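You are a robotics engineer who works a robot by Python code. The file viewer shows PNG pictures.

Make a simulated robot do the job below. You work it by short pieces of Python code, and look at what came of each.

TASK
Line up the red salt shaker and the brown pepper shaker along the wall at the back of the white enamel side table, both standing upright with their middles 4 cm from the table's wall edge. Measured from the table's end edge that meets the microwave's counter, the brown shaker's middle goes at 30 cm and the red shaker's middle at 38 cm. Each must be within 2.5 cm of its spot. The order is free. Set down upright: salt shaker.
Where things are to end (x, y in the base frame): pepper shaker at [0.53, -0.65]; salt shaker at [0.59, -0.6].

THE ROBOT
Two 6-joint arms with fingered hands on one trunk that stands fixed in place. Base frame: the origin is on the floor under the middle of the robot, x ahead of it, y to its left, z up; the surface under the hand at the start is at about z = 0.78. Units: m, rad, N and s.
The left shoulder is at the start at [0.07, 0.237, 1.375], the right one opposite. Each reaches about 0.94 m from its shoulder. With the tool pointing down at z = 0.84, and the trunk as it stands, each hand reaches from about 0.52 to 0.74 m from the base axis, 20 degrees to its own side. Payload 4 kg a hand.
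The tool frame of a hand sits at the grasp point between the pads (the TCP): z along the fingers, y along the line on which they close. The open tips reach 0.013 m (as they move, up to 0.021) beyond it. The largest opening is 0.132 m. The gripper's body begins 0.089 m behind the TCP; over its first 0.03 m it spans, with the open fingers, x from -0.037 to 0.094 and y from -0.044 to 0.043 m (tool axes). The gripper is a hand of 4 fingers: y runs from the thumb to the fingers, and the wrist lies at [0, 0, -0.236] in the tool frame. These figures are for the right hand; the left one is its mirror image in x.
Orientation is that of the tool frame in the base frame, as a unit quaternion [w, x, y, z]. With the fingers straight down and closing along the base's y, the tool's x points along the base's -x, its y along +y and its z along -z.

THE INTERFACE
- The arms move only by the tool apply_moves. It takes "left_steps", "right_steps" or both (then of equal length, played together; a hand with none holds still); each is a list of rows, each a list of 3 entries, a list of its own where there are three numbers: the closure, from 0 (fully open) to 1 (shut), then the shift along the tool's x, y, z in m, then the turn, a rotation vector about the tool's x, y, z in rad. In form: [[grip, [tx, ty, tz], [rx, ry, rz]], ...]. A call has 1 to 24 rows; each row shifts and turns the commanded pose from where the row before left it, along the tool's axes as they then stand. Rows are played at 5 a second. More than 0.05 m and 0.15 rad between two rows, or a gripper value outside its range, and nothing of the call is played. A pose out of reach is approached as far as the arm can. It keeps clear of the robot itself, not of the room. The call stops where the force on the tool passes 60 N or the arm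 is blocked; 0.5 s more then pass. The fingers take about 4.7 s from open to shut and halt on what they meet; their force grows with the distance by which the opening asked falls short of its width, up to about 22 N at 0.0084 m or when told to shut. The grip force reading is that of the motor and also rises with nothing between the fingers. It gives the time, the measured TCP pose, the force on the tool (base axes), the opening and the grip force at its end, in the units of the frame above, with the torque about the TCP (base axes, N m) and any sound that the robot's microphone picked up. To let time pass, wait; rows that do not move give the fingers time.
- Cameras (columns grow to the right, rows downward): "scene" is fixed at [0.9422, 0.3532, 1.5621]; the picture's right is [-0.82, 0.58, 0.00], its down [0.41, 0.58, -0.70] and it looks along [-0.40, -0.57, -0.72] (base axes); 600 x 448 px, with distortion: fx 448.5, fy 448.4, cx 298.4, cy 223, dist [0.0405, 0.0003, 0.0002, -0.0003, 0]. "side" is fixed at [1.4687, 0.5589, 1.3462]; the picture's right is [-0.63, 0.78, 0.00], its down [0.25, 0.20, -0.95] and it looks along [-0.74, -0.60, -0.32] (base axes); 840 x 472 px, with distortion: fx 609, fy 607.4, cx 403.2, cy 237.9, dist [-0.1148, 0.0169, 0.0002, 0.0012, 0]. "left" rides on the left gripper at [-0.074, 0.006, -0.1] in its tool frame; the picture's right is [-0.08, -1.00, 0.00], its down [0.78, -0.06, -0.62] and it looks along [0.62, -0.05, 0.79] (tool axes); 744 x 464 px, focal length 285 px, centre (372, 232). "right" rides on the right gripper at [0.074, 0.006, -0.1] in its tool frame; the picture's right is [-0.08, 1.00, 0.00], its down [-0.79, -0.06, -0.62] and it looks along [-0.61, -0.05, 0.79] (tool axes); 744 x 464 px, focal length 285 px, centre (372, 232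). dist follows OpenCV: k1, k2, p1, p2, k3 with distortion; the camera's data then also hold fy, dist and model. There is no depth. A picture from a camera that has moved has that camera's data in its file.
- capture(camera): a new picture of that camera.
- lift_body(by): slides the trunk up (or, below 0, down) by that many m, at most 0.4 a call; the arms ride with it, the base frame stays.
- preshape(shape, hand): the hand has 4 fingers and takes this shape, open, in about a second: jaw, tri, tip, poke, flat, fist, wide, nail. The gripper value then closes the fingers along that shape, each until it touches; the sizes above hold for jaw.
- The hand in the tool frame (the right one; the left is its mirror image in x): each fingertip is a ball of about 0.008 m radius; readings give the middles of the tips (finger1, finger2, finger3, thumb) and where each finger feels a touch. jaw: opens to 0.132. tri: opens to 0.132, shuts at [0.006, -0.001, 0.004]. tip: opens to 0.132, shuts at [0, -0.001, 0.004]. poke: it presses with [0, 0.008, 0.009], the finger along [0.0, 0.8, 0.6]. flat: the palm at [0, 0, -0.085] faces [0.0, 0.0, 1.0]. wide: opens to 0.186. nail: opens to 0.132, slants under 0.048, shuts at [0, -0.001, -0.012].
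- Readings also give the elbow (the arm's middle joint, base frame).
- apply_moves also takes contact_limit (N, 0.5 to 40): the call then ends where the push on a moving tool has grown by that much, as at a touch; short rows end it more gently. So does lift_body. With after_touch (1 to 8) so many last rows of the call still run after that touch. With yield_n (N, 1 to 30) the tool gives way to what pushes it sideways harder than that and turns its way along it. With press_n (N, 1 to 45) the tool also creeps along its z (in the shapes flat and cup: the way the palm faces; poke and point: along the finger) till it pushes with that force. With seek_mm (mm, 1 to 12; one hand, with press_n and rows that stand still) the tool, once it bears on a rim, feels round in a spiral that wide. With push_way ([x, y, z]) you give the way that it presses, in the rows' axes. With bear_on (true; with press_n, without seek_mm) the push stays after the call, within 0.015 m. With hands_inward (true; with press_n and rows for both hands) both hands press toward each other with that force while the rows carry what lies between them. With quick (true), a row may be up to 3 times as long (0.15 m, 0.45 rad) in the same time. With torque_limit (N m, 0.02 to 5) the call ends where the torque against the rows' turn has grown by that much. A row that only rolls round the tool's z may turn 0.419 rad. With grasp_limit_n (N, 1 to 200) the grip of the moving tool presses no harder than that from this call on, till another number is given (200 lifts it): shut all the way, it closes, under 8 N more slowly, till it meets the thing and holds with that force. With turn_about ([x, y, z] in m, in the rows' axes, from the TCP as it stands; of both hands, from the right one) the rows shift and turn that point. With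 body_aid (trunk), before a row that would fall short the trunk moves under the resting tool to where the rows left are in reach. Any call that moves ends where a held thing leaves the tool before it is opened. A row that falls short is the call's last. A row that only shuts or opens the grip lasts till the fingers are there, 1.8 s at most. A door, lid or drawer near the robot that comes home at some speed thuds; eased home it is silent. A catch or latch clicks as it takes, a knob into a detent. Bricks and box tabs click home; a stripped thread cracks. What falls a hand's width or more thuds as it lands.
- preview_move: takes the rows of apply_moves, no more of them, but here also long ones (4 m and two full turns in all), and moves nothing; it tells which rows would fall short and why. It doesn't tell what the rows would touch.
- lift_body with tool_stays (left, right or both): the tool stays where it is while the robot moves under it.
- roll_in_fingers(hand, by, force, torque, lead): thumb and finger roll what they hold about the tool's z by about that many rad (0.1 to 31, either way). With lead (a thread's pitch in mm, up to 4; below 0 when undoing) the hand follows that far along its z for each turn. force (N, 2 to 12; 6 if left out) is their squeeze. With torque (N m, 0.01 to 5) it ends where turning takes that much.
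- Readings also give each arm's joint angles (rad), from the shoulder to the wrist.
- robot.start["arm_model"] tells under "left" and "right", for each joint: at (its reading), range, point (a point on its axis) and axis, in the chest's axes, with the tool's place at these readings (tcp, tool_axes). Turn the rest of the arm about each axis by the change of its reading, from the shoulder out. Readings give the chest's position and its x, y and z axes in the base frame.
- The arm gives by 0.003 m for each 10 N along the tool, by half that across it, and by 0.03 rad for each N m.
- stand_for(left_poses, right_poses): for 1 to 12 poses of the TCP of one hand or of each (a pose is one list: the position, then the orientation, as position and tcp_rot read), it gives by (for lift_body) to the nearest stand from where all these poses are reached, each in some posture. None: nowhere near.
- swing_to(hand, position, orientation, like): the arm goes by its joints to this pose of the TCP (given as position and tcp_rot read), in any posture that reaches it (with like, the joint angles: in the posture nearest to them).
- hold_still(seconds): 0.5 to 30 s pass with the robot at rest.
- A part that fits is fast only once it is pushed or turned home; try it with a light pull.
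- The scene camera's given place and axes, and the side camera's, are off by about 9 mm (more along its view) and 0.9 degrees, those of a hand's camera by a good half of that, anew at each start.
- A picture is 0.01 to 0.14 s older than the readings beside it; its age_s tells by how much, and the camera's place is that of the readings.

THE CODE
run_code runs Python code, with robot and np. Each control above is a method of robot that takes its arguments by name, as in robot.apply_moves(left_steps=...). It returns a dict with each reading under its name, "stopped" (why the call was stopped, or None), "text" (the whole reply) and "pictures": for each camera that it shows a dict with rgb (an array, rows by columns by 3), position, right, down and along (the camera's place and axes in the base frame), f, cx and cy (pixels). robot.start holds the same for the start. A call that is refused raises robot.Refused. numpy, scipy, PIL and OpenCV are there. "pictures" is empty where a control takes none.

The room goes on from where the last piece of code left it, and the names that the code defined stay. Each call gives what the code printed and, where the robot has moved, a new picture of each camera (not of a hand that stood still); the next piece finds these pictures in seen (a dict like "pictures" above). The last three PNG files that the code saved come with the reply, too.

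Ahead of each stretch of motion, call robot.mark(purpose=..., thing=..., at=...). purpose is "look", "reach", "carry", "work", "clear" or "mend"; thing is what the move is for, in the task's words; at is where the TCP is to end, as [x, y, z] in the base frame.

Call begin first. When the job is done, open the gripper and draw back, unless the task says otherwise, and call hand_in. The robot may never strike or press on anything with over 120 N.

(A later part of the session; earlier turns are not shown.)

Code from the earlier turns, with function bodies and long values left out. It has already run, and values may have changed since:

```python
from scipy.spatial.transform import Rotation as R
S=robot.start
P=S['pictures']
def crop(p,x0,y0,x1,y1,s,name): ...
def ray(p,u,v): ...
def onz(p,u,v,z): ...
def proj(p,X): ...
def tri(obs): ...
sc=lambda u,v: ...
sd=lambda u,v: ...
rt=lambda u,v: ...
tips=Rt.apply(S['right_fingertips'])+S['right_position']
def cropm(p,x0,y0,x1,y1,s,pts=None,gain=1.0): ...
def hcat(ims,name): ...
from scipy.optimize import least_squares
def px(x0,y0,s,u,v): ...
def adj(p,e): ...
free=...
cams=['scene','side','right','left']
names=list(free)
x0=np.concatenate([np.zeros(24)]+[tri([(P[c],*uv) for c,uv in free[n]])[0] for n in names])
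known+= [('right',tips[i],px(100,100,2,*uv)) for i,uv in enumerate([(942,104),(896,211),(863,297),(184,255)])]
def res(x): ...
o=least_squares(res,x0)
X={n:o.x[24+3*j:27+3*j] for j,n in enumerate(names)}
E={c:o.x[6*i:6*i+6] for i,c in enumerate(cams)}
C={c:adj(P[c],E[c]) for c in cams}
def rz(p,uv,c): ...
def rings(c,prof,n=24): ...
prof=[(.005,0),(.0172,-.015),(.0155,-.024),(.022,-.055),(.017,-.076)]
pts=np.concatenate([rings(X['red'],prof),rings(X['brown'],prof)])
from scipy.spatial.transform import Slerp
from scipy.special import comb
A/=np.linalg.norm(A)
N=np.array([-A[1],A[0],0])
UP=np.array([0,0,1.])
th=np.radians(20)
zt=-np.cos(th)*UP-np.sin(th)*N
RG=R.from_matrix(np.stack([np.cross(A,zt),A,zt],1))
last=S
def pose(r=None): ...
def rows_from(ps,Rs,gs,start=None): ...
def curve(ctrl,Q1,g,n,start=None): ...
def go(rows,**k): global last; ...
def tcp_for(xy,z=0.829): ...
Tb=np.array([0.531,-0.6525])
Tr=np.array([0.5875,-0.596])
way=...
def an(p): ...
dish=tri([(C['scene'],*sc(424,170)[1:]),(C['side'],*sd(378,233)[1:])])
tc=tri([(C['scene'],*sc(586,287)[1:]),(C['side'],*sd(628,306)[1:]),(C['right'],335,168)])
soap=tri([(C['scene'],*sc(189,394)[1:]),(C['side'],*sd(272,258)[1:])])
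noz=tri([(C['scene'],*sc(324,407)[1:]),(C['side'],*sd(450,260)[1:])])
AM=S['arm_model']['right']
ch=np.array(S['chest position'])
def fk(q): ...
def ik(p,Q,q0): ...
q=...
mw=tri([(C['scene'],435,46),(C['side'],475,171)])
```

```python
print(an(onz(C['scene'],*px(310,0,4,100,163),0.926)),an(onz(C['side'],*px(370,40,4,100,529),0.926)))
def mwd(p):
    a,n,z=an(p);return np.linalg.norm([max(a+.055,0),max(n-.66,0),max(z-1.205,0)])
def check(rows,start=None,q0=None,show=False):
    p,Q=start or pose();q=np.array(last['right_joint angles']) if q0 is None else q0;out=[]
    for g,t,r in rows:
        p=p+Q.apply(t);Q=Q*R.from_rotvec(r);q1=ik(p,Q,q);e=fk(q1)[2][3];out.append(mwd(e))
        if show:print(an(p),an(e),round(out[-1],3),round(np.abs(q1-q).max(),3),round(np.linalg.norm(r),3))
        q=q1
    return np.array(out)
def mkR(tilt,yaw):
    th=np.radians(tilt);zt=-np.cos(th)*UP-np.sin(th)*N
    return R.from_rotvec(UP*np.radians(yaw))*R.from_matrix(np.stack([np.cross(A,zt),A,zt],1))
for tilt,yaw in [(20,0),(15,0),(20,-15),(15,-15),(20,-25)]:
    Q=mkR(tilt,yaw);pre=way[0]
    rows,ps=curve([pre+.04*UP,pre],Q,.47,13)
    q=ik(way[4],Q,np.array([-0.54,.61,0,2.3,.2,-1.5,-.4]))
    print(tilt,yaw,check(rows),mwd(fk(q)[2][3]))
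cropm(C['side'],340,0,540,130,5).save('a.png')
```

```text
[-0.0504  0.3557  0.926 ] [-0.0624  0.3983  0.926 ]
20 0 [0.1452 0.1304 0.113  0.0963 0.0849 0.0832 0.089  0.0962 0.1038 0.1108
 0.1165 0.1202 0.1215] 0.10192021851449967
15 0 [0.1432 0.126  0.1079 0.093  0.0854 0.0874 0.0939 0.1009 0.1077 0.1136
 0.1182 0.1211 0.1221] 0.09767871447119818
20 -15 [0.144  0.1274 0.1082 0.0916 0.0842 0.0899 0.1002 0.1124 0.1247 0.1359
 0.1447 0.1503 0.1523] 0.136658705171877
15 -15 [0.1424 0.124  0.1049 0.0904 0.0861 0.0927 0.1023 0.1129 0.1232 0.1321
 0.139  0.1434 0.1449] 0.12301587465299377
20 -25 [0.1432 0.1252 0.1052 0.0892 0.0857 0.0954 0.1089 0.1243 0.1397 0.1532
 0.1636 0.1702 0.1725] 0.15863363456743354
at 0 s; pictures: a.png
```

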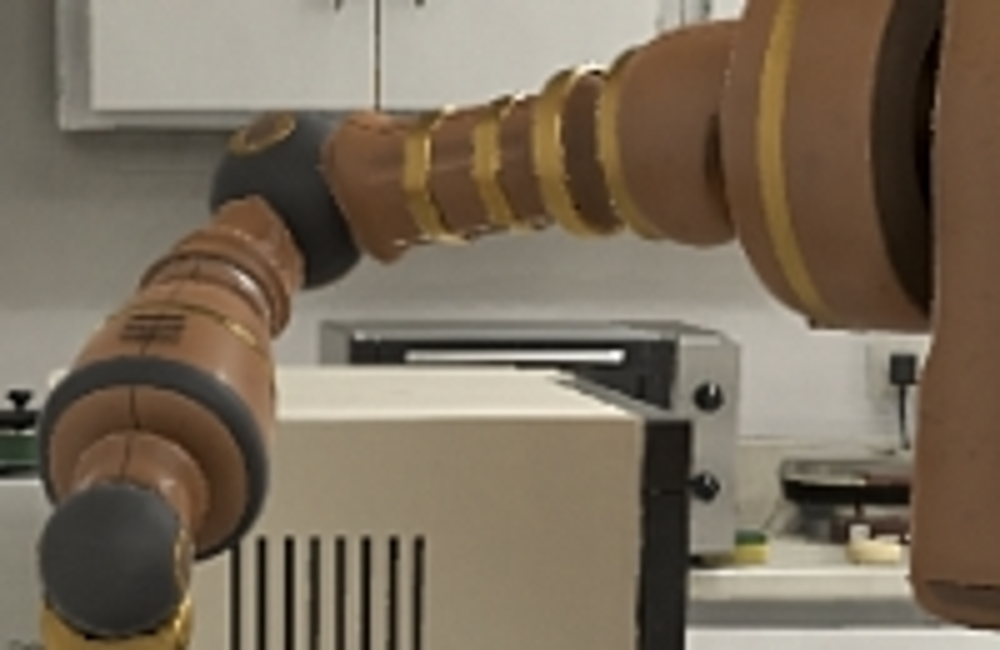

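```python
RP=mkR(20,-10)
def tcp_for(xy,Q,z=0.829): return np.array([xy[0],xy[1],z])-Q.apply([0,-0.001,0.006])
ss=lambda t:(lambda u:u*u*(3-2*u))(np.clip(t,0,1))
pre=tcp_for(X['brown'],RP)+.048*UP
p,Q=pose();n=14;t=np.arange(1,n+1)/n
sl=Slerp([0,1],R.concatenate([Q,RP]))
ps=[np.r_[p[:2]+(pre-p)[:2]*ss(u*1.5),p[2]+(pre-p)[2]*ss(u)] for u in t]
rows=rows_from(ps,[sl(ss((u-.1)/.9)) for u in t],np.minimum(.47,t*.55))
print(check(rows,show=True).min())
print(robot.preview_move(right_steps=rows)['text'])
```

```text
[0.3106 0.2849 0.9261] [0.0281 0.4083 1.3125] 0.136 0.065 0.0
[0.3158 0.2869 0.9243] [0.0249 0.4207 1.2841] 0.112 0.091 0.007
[0.3235 0.29   0.9215] [0.0252 0.4321 1.258 ] 0.096 0.082 0.038
[0.3325 0.2936 0.918 ] [0.0278 0.4439 1.2329] 0.087 0.08 0.067
[0.3422 0.2974 0.9139] [0.0326 0.457  1.2078] 0.088 0.088 0.089
[0.3516 0.3011 0.9094] [0.0392 0.4716 1.1829] 0.094 0.098 0.105
[0.3598 0.3044 0.9047] [0.0476 0.4877 1.1593] 0.103 0.104 0.116
[0.3659 0.3068 0.9   ] [0.0565 0.5041 1.1385] 0.112 0.105 0.12
[0.3691 0.308  0.8955] [0.0644 0.5193 1.1224] 0.119 0.097 0.118
[0.3693 0.3081 0.8914] [0.0702 0.532  1.1111] 0.125 0.083 0.11
[0.3693 0.3081 0.8878] [0.0765 0.5436 1.1011] 0.132 0.074 0.096
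[0.3693 0.3081 0.8851] [0.0824 0.5531 1.0932] 0.137 0.06 0.076
[0.3693 0.3081 0.8833] [0.0866 0.5594 1.088 ] 0.142 0.04 0.05
[0.3693 0.3081 0.8826] [0.0882 0.5617 1.0862] 0.143 0.014 0.018
0.08740372437026928
every row is in reach
right fingertips at the last pose, as now bent (base frame): [[0.43, -0.36, 0.871], [0.442, -0.378, 0.879], [0.455, -0.396, 0.887], [0.32, -0.464, 0.88]]
at 0 s; pictures: scene, side
```

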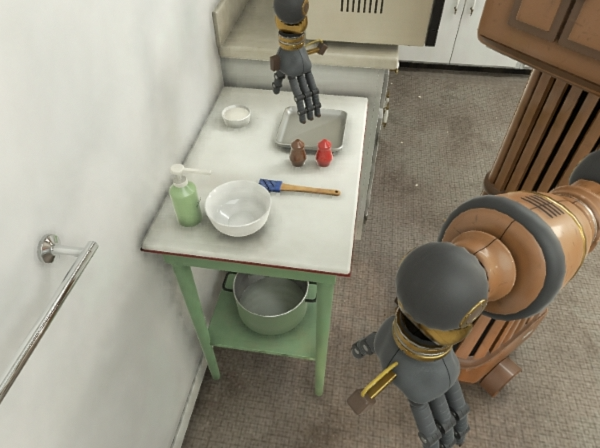

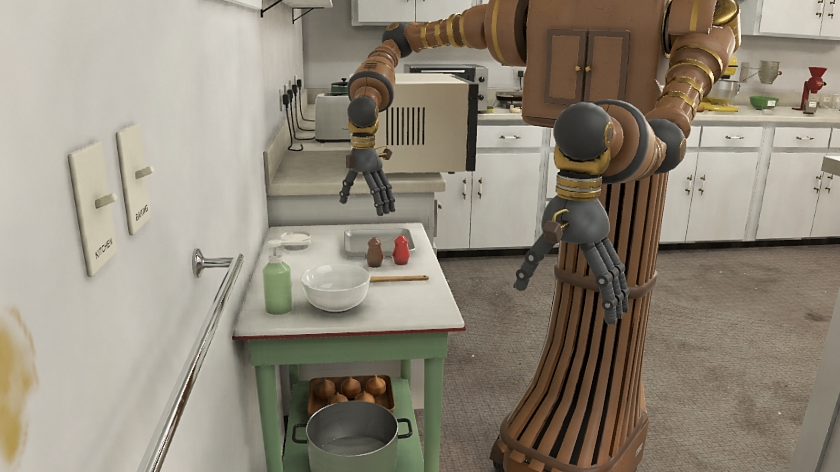

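```python
robot.mark(purpose='reach',thing='brown pepper shaker',at=tcp_for(X['brown'],RP).tolist())
r=go(rows)
prof=[(.0055,0),(.018,-.015),(.023,-.055)]
pts=np.concatenate([rings(X['red'],prof),rings(X['brown'],prof)])
def cap(c):
    r=robot.capture(camera=c);return adj(r['pictures'][c],E[c])
P1=robot.capture(camera='right')['pictures']['right']
cropm(adj(P1,E['right']),250,0,500,250,4,pts).save('a.png')
```

```text
time: 3.3
right_position: [0.3823, -0.4194, 0.8837]
right_tcp_rot: [0.154, 0.454, 0.874, -0.079]
right_wrist_force: [0.3, -0.6, -0.6]
right_wrist_torque: [0.0, 0.0, 0.0]
right_finger_gap: 0.0683
right_grasp_force: 0.1
right_shape: jaw
right_fingertips: [[0.0237, 0.0418, 0.005], [-0.0002, 0.042, 0.005], [-0.0232, 0.042, 0.005], [-0.0002, -0.0436, 0.003]]
right_joint angles: [-0.333, 0.607, 0.0, 2.126, 0.243, -1.59, -0.33]
right_elbow: [0.0023, -0.4419, 1.0849]
right joints allow a turn about the tool's z of: [3.316, -2.618]
trunk travel left (down, up): [-0.858, 0.082]
chest position: [0.0007, -0.0009, 1.3746]
chest axes: [[1.0, 0.0003, -0.0004], [-0.0003, 1.0, 0.0], [0.0004, 0.0, 1.0]]
at 3 s; pictures: scene, right, side, a.png
```

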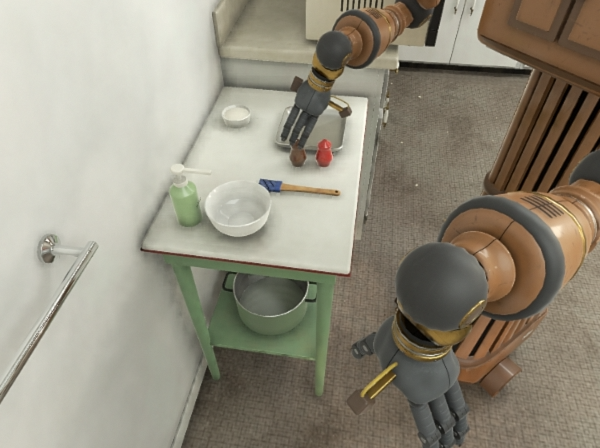

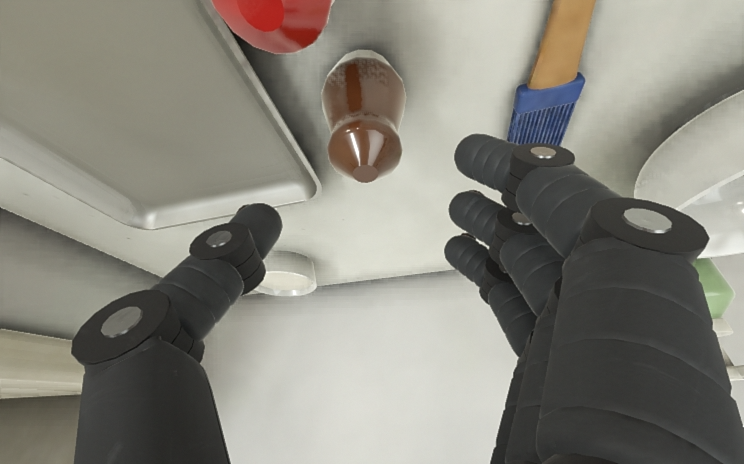

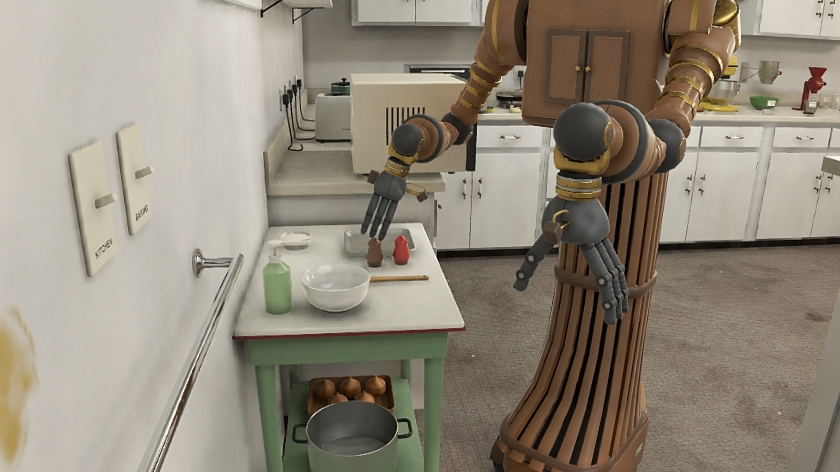

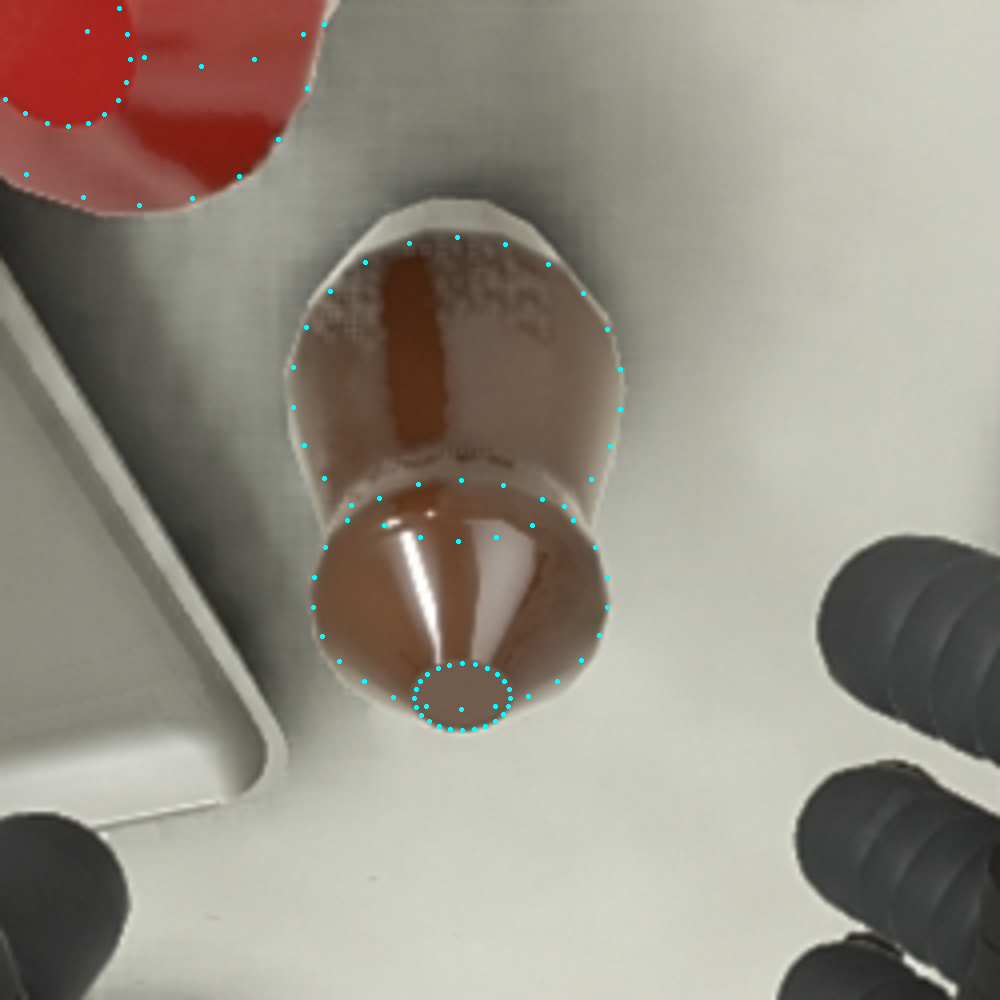

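```python
def tcp_for(xy,Q,z=0.829): return np.array([xy[0],xy[1],z])-Q.apply([0,-0.001,0.004])
g=tcp_for(X['brown'],RP,0.8285)
rows,ps=curve([g],RP,[.47,.49,.52,.55,.58,.61],6)
r=go(rows,grasp_limit_n=9)
if not r['stopped'] and np.linalg.norm(pose()[0]-g)<.003:
    Z=[0,0,0]
    r=go([[.80,Z,Z],[.80,Z,Z]],grasp_limit_n=9)
print(g)
cropm(cap('right'),230,70,510,320,4,pts).save('a.png')
```

```text
time: 5.0
right_position: [0.3785, -0.421, 0.8321]
right_tcp_rot: [0.154, 0.45, 0.876, -0.079]
right_wrist_force: [0.1, 0.4, 0.4]
right_wrist_torque: [0.0, 0.01, 0.0]
right_finger_gap: 0.0526
right_grasp_force: 0.0
right_shape: jaw
right_fingertips: [[0.023, 0.0349, 0.0048], [-0.0003, 0.0356, 0.0056], [-0.0229, 0.0359, 0.0055], [0.0001, -0.0358, 0.0031]]
right_joint angles: [-0.344, 0.503, 0.0, 2.002, 0.154, -1.466, -0.408]
right_elbow: [-0.0065, -0.4099, 1.0702]
right joints allow a turn about the tool's z of: [3.316, -2.443]
trunk travel left (down, up): [-0.858, 0.082]
chest position: [0.0001, -0.001, 1.3746]
chest axes: [[1.0, -0.0013, 0.0], [0.0013, 1.0, 0.0001], [0.0, -0.0001, 1.0]]
time: 6.7
right_position: [0.3799, -0.4206, 0.8326]
right_tcp_rot: [0.155, 0.45, 0.876, -0.078]
right_wrist_force: [0.3, 0.1, -0.3]
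right_mean force: [-0.3, -0.35, 0.08]
right_wrist_torque: [0.03, -0.02, -0.01]
right_finger_gap: 0.0266
right_grasp_force: 3.3
right_shape: jaw
right_fingertips: [[0.0228, 0.0157, 0.0031], [0.0002, 0.0241, 0.0062], [-0.0235, 0.0165, 0.0042], [-0.0005, -0.0225, 0.003]]
right_touch: [-, [0.0012, 0.0179, 0.0063], -, [0.0004, -0.0156, 0.0045]]
right_joint angles: [-0.344, 0.504, 0.0, 2.0, 0.155, -1.466, -0.408]
right_elbow: [-0.0033, -0.4147, 1.069]
right joints allow a turn about the tool's z of: [3.316, -2.443]
trunk travel left (down, up): [-0.858, 0.082]
chest position: [0.0007, -0.0009, 1.3746]
chest axes: [[1.0, -0.0001, -0.0003], [0.0001, 1.0, 0.0001], [0.0003, -0.0001, 1.0]]
[ 0.3809 -0.4203  0.8323]
at 7 s; pictures: scene, right, side, a.png
```

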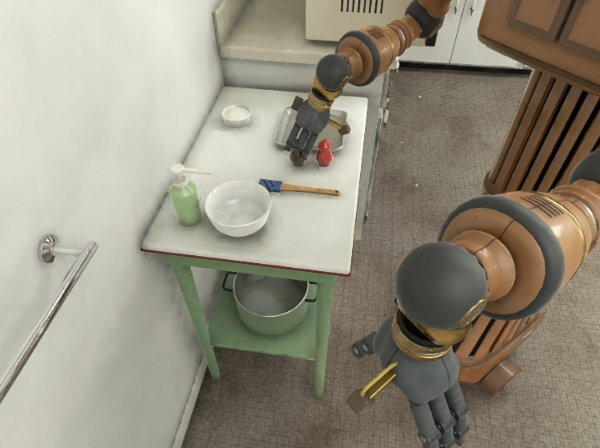

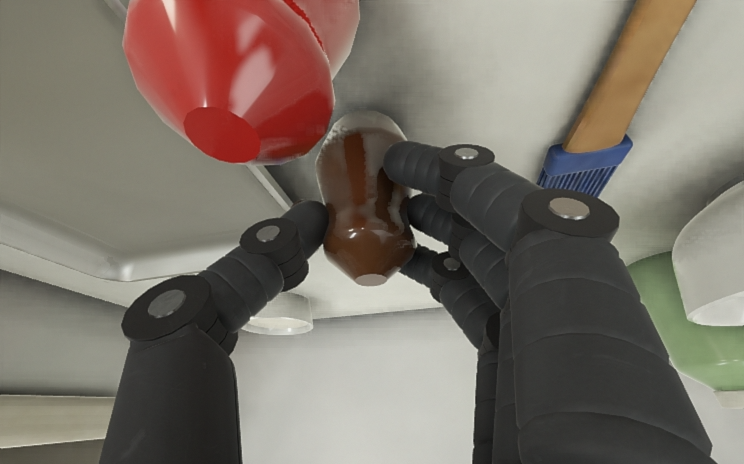

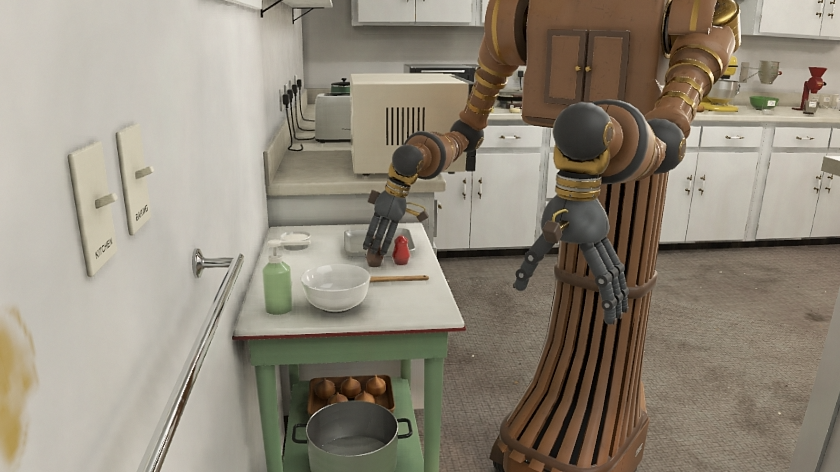

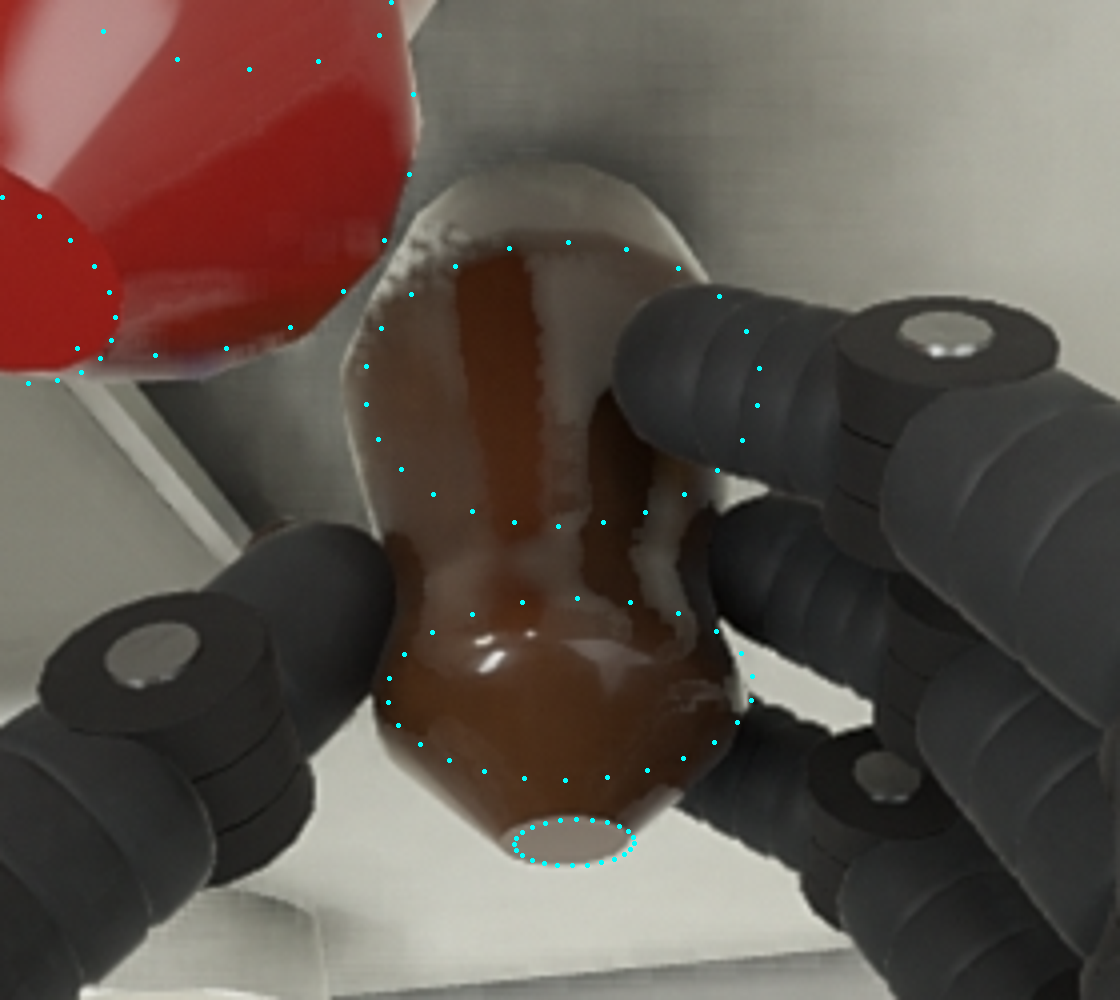

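```python
r=go([[.835,Z,Z]],grasp_limit_n=9)
cropm(cap('right'),230,70,510,320,4,pts).save('a.png')
```

```text
time: 7.4
right_position: [0.3798, -0.4205, 0.8327]
right_tcp_rot: [0.155, 0.45, 0.876, -0.078]
right_wrist_force: [0.9, 0.6, 0.4]
right_mean force: [0.11, 0.36, 0.85]
right_wrist_torque: [0.04, -0.02, -0.01]
right_finger_gap: 0.0259
right_grasp_force: 8.6
right_shape: jaw
right_fingertips: [[0.0232, 0.0147, 0.0035], [0.0002, 0.0241, 0.0062], [-0.0228, 0.015, 0.0035], [-0.0005, -0.0225, 0.003]]
right_touch: [-, [0.0012, 0.0186, 0.0074], [-0.0183, 0.0113, 0.001], [0.0004, -0.0157, 0.005]]
right_joint angles: [-0.344, 0.504, 0.0, 2.0, 0.157, -1.466, -0.408]
right_elbow: [-0.0033, -0.4147, 1.069]
right joints allow a turn about the tool's z of: [3.316, -2.443]
trunk travel left (down, up): [-0.858, 0.082]
chest position: [0.0006, -0.0008, 1.3746]
chest axes: [[1.0, -0.0002, -0.0002], [0.0002, 1.0, 0.0], [0.0002, 0.0, 1.0]]
at 7 s; pictures: scene, side, a.png
```

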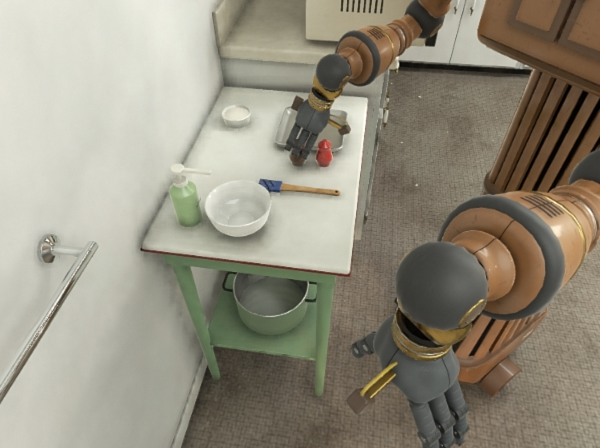

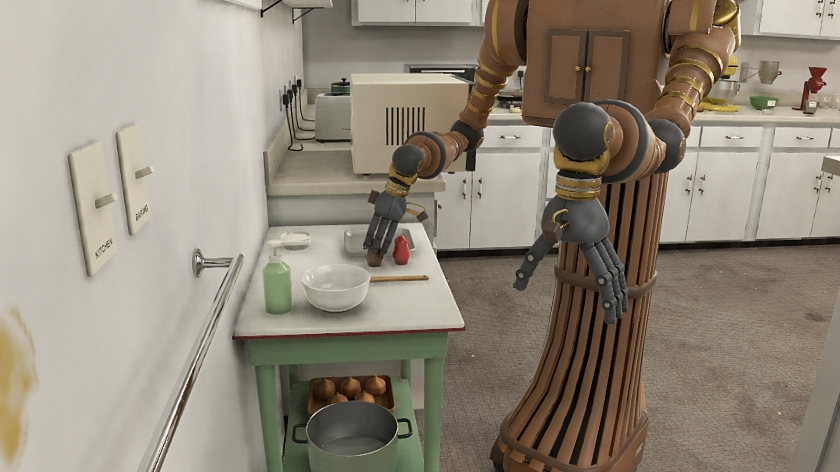

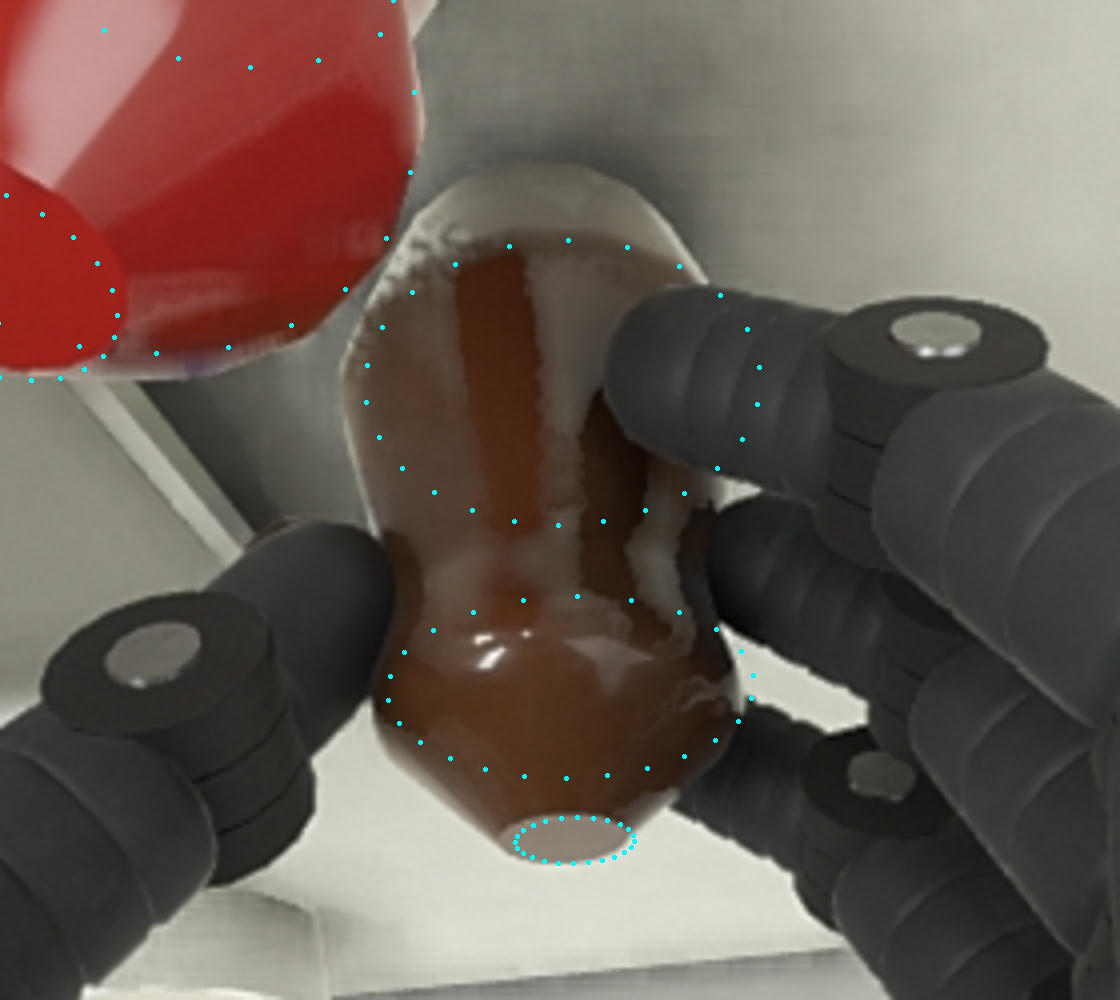

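```python
Tb=np.array([0.5295,-0.651]);Tr=np.array([0.586,-0.5945])
pg,Qg=pose();ref_b=cap('right')
off=Qg.inv().apply(X['brown']-pg)
place=np.r_[Tb,X['brown'][2]]-RG.apply(off)
end=place+.018*UP+.006*N
rows,ps=curve([pg+.09*UP,pg+.07*UP-.13*N,end+.05*UP+.02*N,end],RG,.835,18)
print(check(rows).min(),[an(p).round(3).tolist() for p in ps])
robot.mark(purpose='carry',thing='brown pepper shaker',at=place.tolist())
r=go(rows)
p,Q=pose();top=p+Q.apply(off)
prof=[(.0055,0),(.018,-.015),(.023,-.055),(.0175,-.076)]
cropm(cap('right'),230,70,510,320,4,rings(top,prof)).save('a.png')
hcat([cropm(cap('side'),235,180,315,280,7,rings(top,prof,8)),cropm(cap('scene'),175,80,255,180,7,rings(top,prof,8))],'b.png')
```

```text
0.1339539487119975 [[0.368, 0.308, 0.836], [0.368, 0.307, 0.844], [0.368, 0.304, 0.856], [0.368, 0.297, 0.869], [0.367, 0.284, 0.88], [0.365, 0.266, 0.89], [0.362, 0.242, 0.896], [0.357, 0.213, 0.899], [0.35, 0.183, 0.9], [0.342, 0.152, 0.897], [0.334, 0.124, 0.893], [0.326, 0.099, 0.887], [0.319, 0.08, 0.88], [0.314, 0.066, 0.872], [0.311, 0.056, 0.864], [0.31, 0.051, 0.857], [0.31, 0.048, 0.852], [0.309, 0.047, 0.851]]
time: 12.1
right_position: [0.5235, -0.6458, 0.8508]
right_tcp_rot: [0.162, 0.375, 0.91, -0.068]
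right_wrist_force: [0.2, 0.9, -0.2]
right_wrist_torque: [0.02, 0.0, 0.0]
right_finger_gap: 0.0251
right_grasp_force: 9.0
right_shape: jaw
right_fingertips: [[0.0226, 0.0142, 0.0037], [-0.0003, 0.0232, 0.0057], [-0.0228, 0.015, 0.0035], [-0.0005, -0.0225, 0.003]]
right_touch: [-, [0.002, 0.0178, 0.007], [-0.0188, 0.0111, 0.0016], [-0.0001, -0.0159, 0.0052]]
right_joint angles: [0.161, 0.77, 0.0, 1.222, 0.565, -1.183, -0.983]
right_elbow: [0.1423, -0.4876, 1.1276]
right joints allow a turn about the tool's z of: [3.84, -1.92]
trunk travel left (down, up): [-0.858, 0.082]
chest position: [0.0009, -0.001, 1.3746]
chest axes: [[1.0, -0.0001, -0.0005], [0.0001, 1.0, 0.0002], [0.0005, -0.0002, 1.0]]
at 12 s; pictures: scene, right, side, a.png, b.png
```

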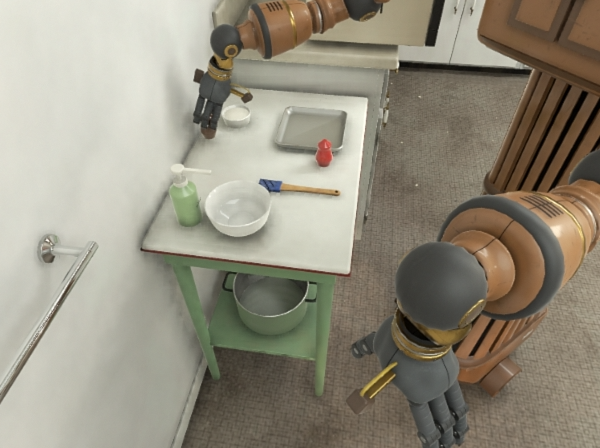

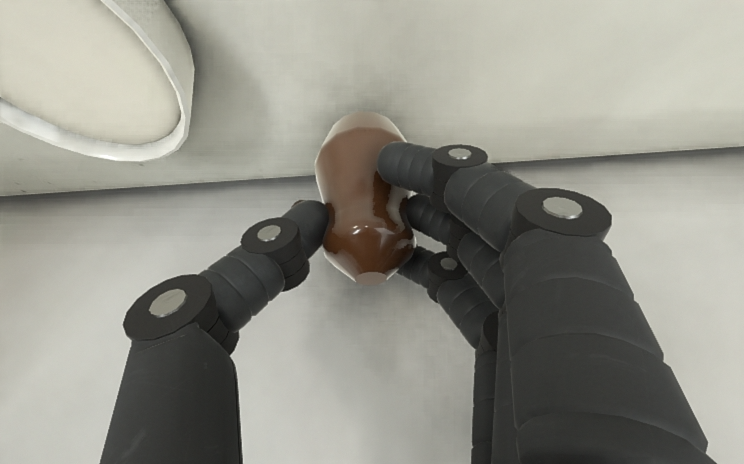

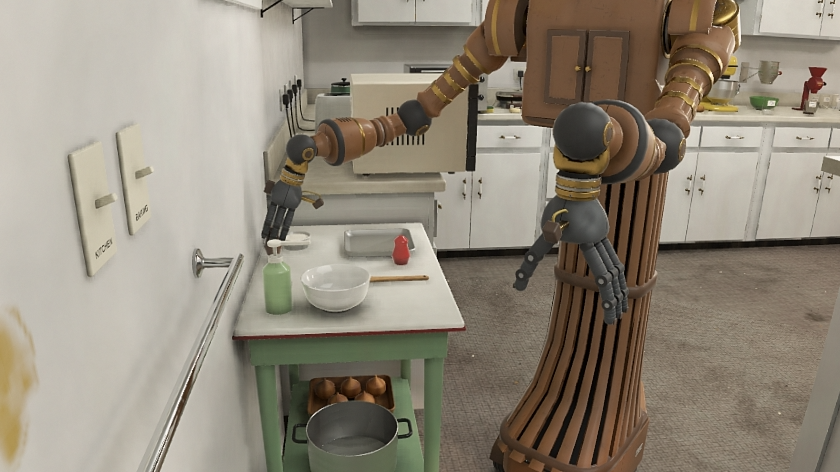

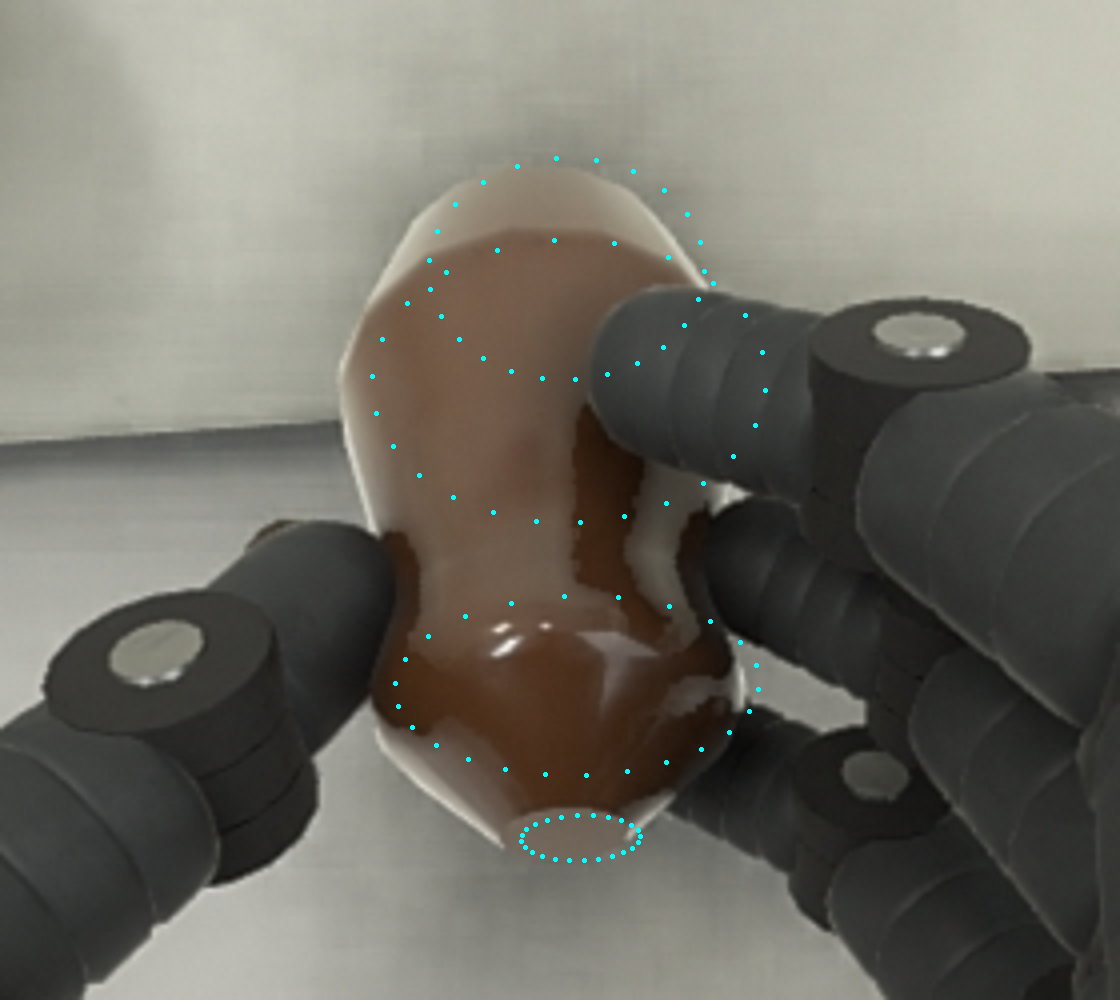

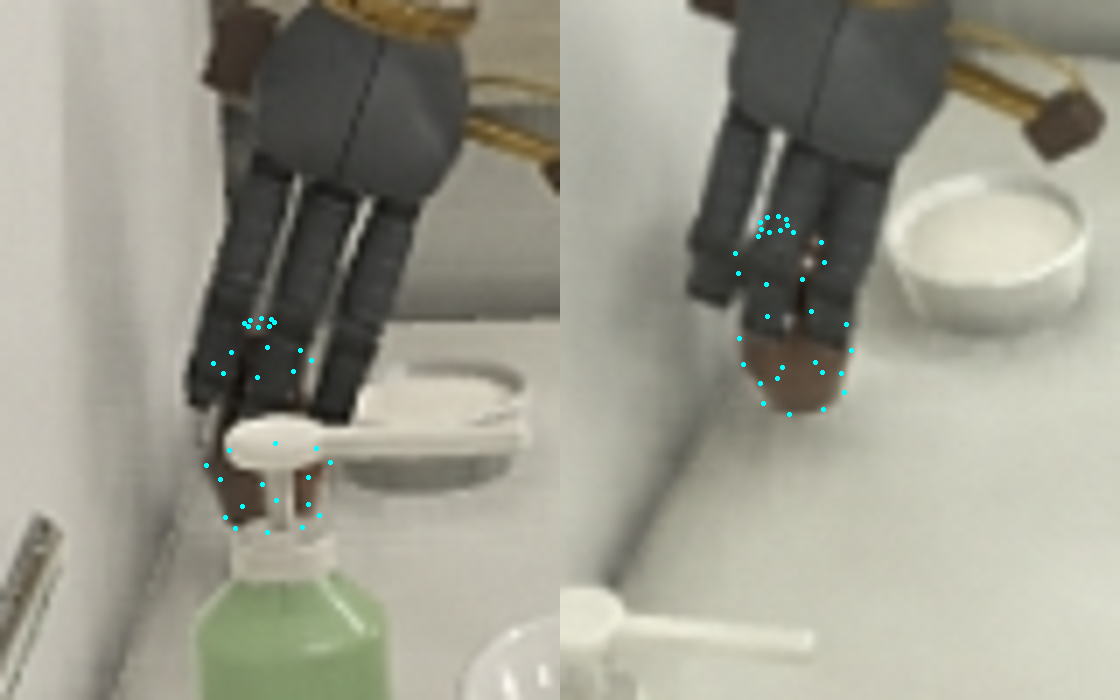

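```python
c=cap('right')
ed=[an(onz(c,u,v,0.778)) for u,v in [(0,196),(300,176),(520,162),(743,146)]];print(ed)
print('spot from edge',an(np.r_[Tb,0])[1]-ed[1][1])
if an(np.r_[Tb,0])[1]-ed[1][1]>.038:
    tgt=place-.0012*UP
    ps=[place+.011*UP+.003*N,place+.006*UP+.0005*N,place+.0025*UP,place+.0003*UP,tgt]
    r=go(rows_from(ps,[RG]*5,[.835]*5),contact_limit=3)
    p,Q=pose();top=p+Q.apply(off);print(place,top)
    cropm(cap('right'),230,70,510,320,4,rings(top,prof)).save('a.png')
```

```text
[array([0.0376, 0.0029, 0.778 ]), array([0.2578, 0.0036, 0.778 ]), array([0.404 , 0.0034, 0.778 ]), array([0.5397, 0.0048, 0.778 ])]
spot from edge 0.03602530870937847
at 12 s; pictures: none, as the robot has not moved
```

```python
Tb=Tb+.0035*N[:2];Tr=Tr+.004*N[:2]
place=np.r_[Tb,X['brown'][2]]-RG.apply(off)
robot.mark(purpose='carry',thing='brown pepper shaker',at=place.tolist())
ps=[place+.011*UP+.001*N,place+.006*UP,place+.0025*UP,place+.0003*UP,place-.0012*UP]
r=go(rows_from(ps,[RG]*5,[.835]*5),contact_limit=3)
p,Q=pose();top=p+Q.apply(off);print(place,top)
cropm(cap('right'),230,70,510,320,4,rings(top,prof)).save('a.png')
```

```text
time: 13.4
right_position: [0.525, -0.6463, 0.8326]
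right_tcp_rot: [0.157, 0.375, 0.911, -0.067]
right_wrist_force: [0.8, -0.6, 1.2]
right_wrist_torque: [-0.02, -0.06, -0.04]
right_finger_gap: 0.0251
right_grasp_force: 8.2
right_shape: jaw
right_fingertips: [[0.0226, 0.0142, 0.0037], [-0.0003, 0.0232, 0.0057], [-0.0228, 0.015, 0.0035], [-0.0005, -0.0225, 0.003]]
right_touch: [-, [0.001, 0.0183, 0.0065], [-0.0186, 0.0111, 0.0011], [-0.0001, -0.0163, 0.0042]]
right_joint angles: [0.194, 0.735, 0.0, 1.147, 0.545, -1.15, -1.021]
right_elbow: [0.1508, -0.477, 1.1211]
right joints allow a turn about the tool's z of: [4.014, -1.92]
trunk travel left (down, up): [-0.858, 0.082]
chest position: [0.0008, -0.0009, 1.3746]
chest axes: [[1.0, -0.0001, -0.0004], [0.0001, 1.0, 0.0001], [0.0004, -0.0001, 1.0]]
[ 0.5256 -0.6473  0.8327] [ 0.5265 -0.6476  0.8543]
at 13 s; pictures: scene, right, side, a.png
```

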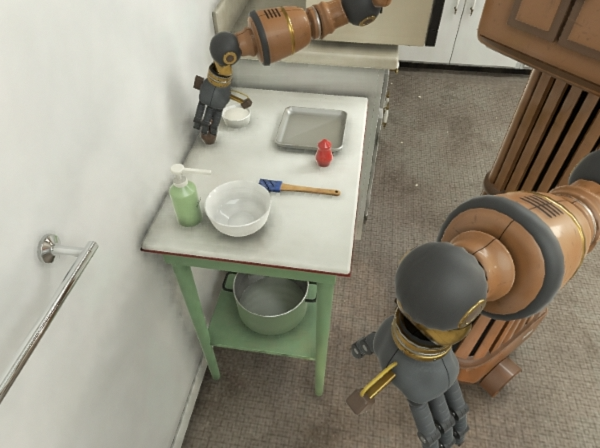

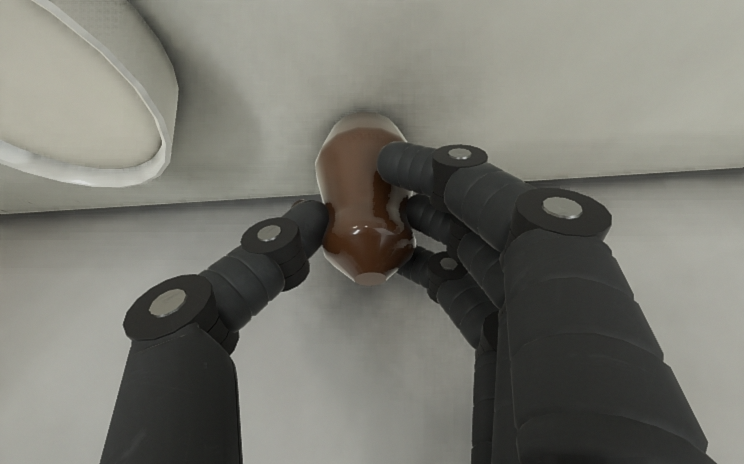

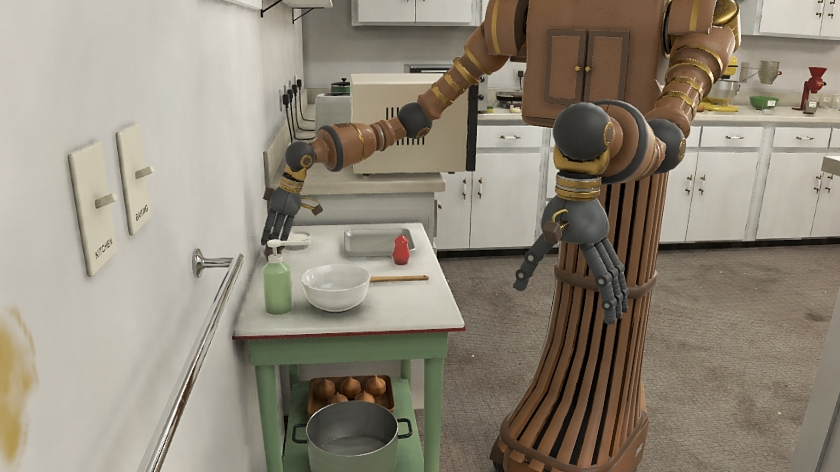

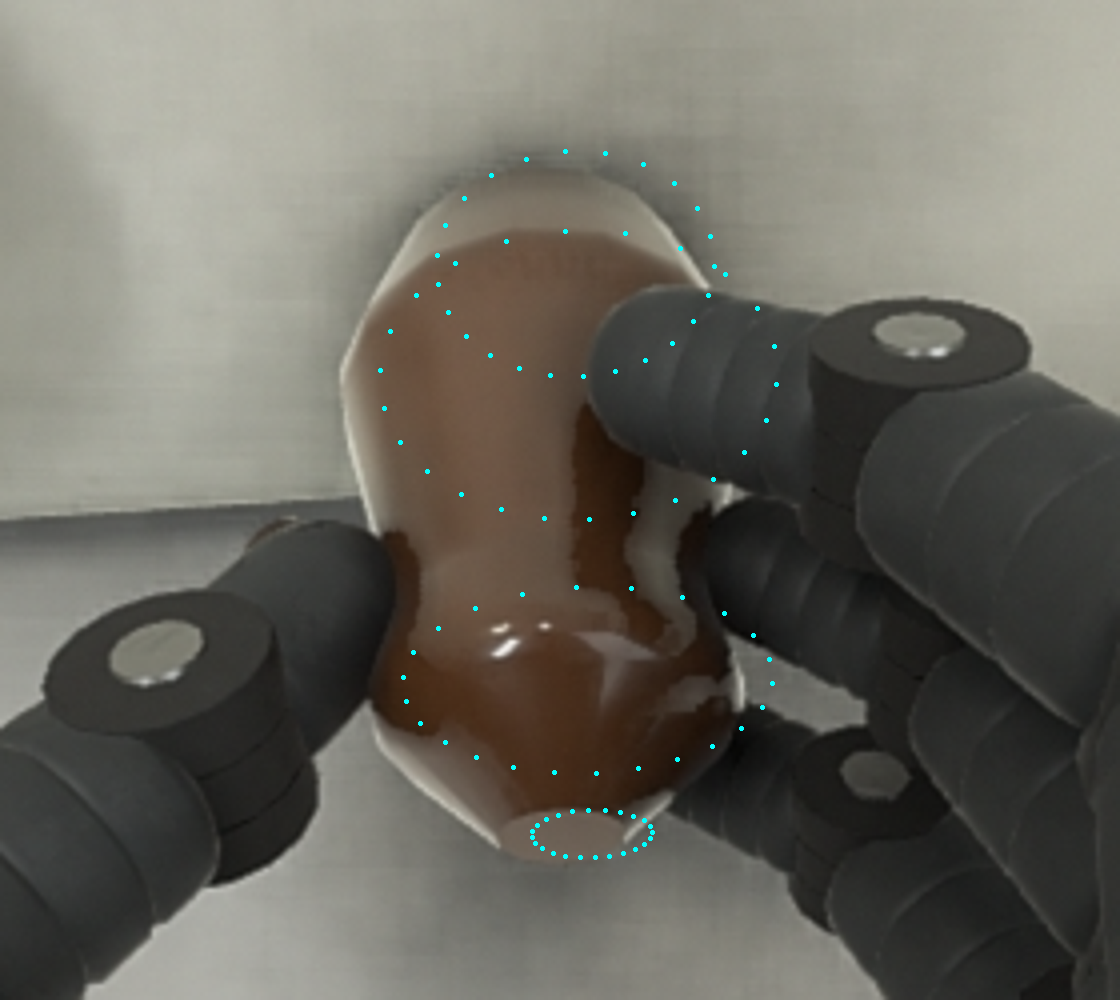

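```python
p,Q=pose()
up1=p+.05*UP+.015*N
robot.mark(purpose='clear',thing='brown pepper shaker',at=up1.tolist())
ps=[p+.006*UP,p+.018*UP+.002*N,p+.034*UP+.006*N,up1]
r=go([[.53,Z,Z]]+rows_from(ps,[RG]*4,[.5]*4))
print(r['stopped'])
if not r['stopped']:
    g=tcp_for(X['red'],RP,0.8285);pre=g+.048*UP
    rows,ps=curve([up1+.03*UP+.08*N,pre+.035*UP-.02*N,pre],RP,.5,15)
    print(check(rows).min())
    robot.mark(purpose='reach',thing='red salt shaker',at=g.tolist())
    r=go(rows)
    cropm(cap('right'),250,0,500,300,4,np.r_[rings(X['red'],prof),rings(np.r_[Tb,.8544],prof,8)]).save('a.png')
```

```text
time: 16.0
right_position: [0.5145, -0.6362, 0.8814]
right_tcp_rot: [0.162, 0.376, 0.91, -0.064]
right_wrist_force: [-1.7, 0.0, -0.7]
right_wrist_torque: [0.0, -0.03, -0.01]
right_finger_gap: 0.0652
right_grasp_force: 0.0
right_shape: jaw
right_fingertips: [[0.023, 0.0396, 0.0053], [0.0003, 0.0414, 0.0056], [-0.0231, 0.041, 0.0056], [0.0002, -0.0424, 0.0029]]
right_joint angles: [0.091, 0.843, 0.0, 1.365, 0.63, -1.239, -0.901]
right_elbow: [0.1242, -0.5048, 1.1403]
right joints allow a turn about the tool's z of: [3.84, -2.094]
trunk travel left (down, up): [-0.858, 0.082]
chest position: [0.0009, -0.001, 1.3746]
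chest axes: [[1.0, -0.0001, -0.0005], [0.0001, 1.0, 0.0001], [0.0005, -0.0001, 1.0]]
None
0.09317027617915719
time: 19.4
right_position: [0.3234, -0.3804, 0.8778]
right_tcp_rot: [0.152, 0.448, 0.878, -0.079]
right_wrist_force: [0.3, 0.2, -1.1]
right_wrist_torque: [0.0, 0.0, 0.01]
right_finger_gap: 0.0653
right_grasp_force: 0.0
right_shape: jaw
right_fingertips: [[0.023, 0.0396, 0.0053], [0.0003, 0.0414, 0.0056], [-0.0231, 0.041, 0.0056], [0.0002, -0.0424, 0.0029]]
right_joint angles: [-0.497, 0.508, 0.0, 2.274, 0.115, -1.597, -0.33]
right_elbow: [-0.0529, -0.4082, 1.0888]
right joints allow a turn about the tool's z of: [3.316, -2.618]
trunk travel left (down, up): [-0.858, 0.082]
chest position: [0.0006, -0.0008, 1.3746]
chest axes: [[1.0, -0.0001, -0.0003], [0.0001, 1.0, 0.0], [0.0003, 0.0, 1.0]]
at 19 s; pictures: scene, right, side, a.png
```

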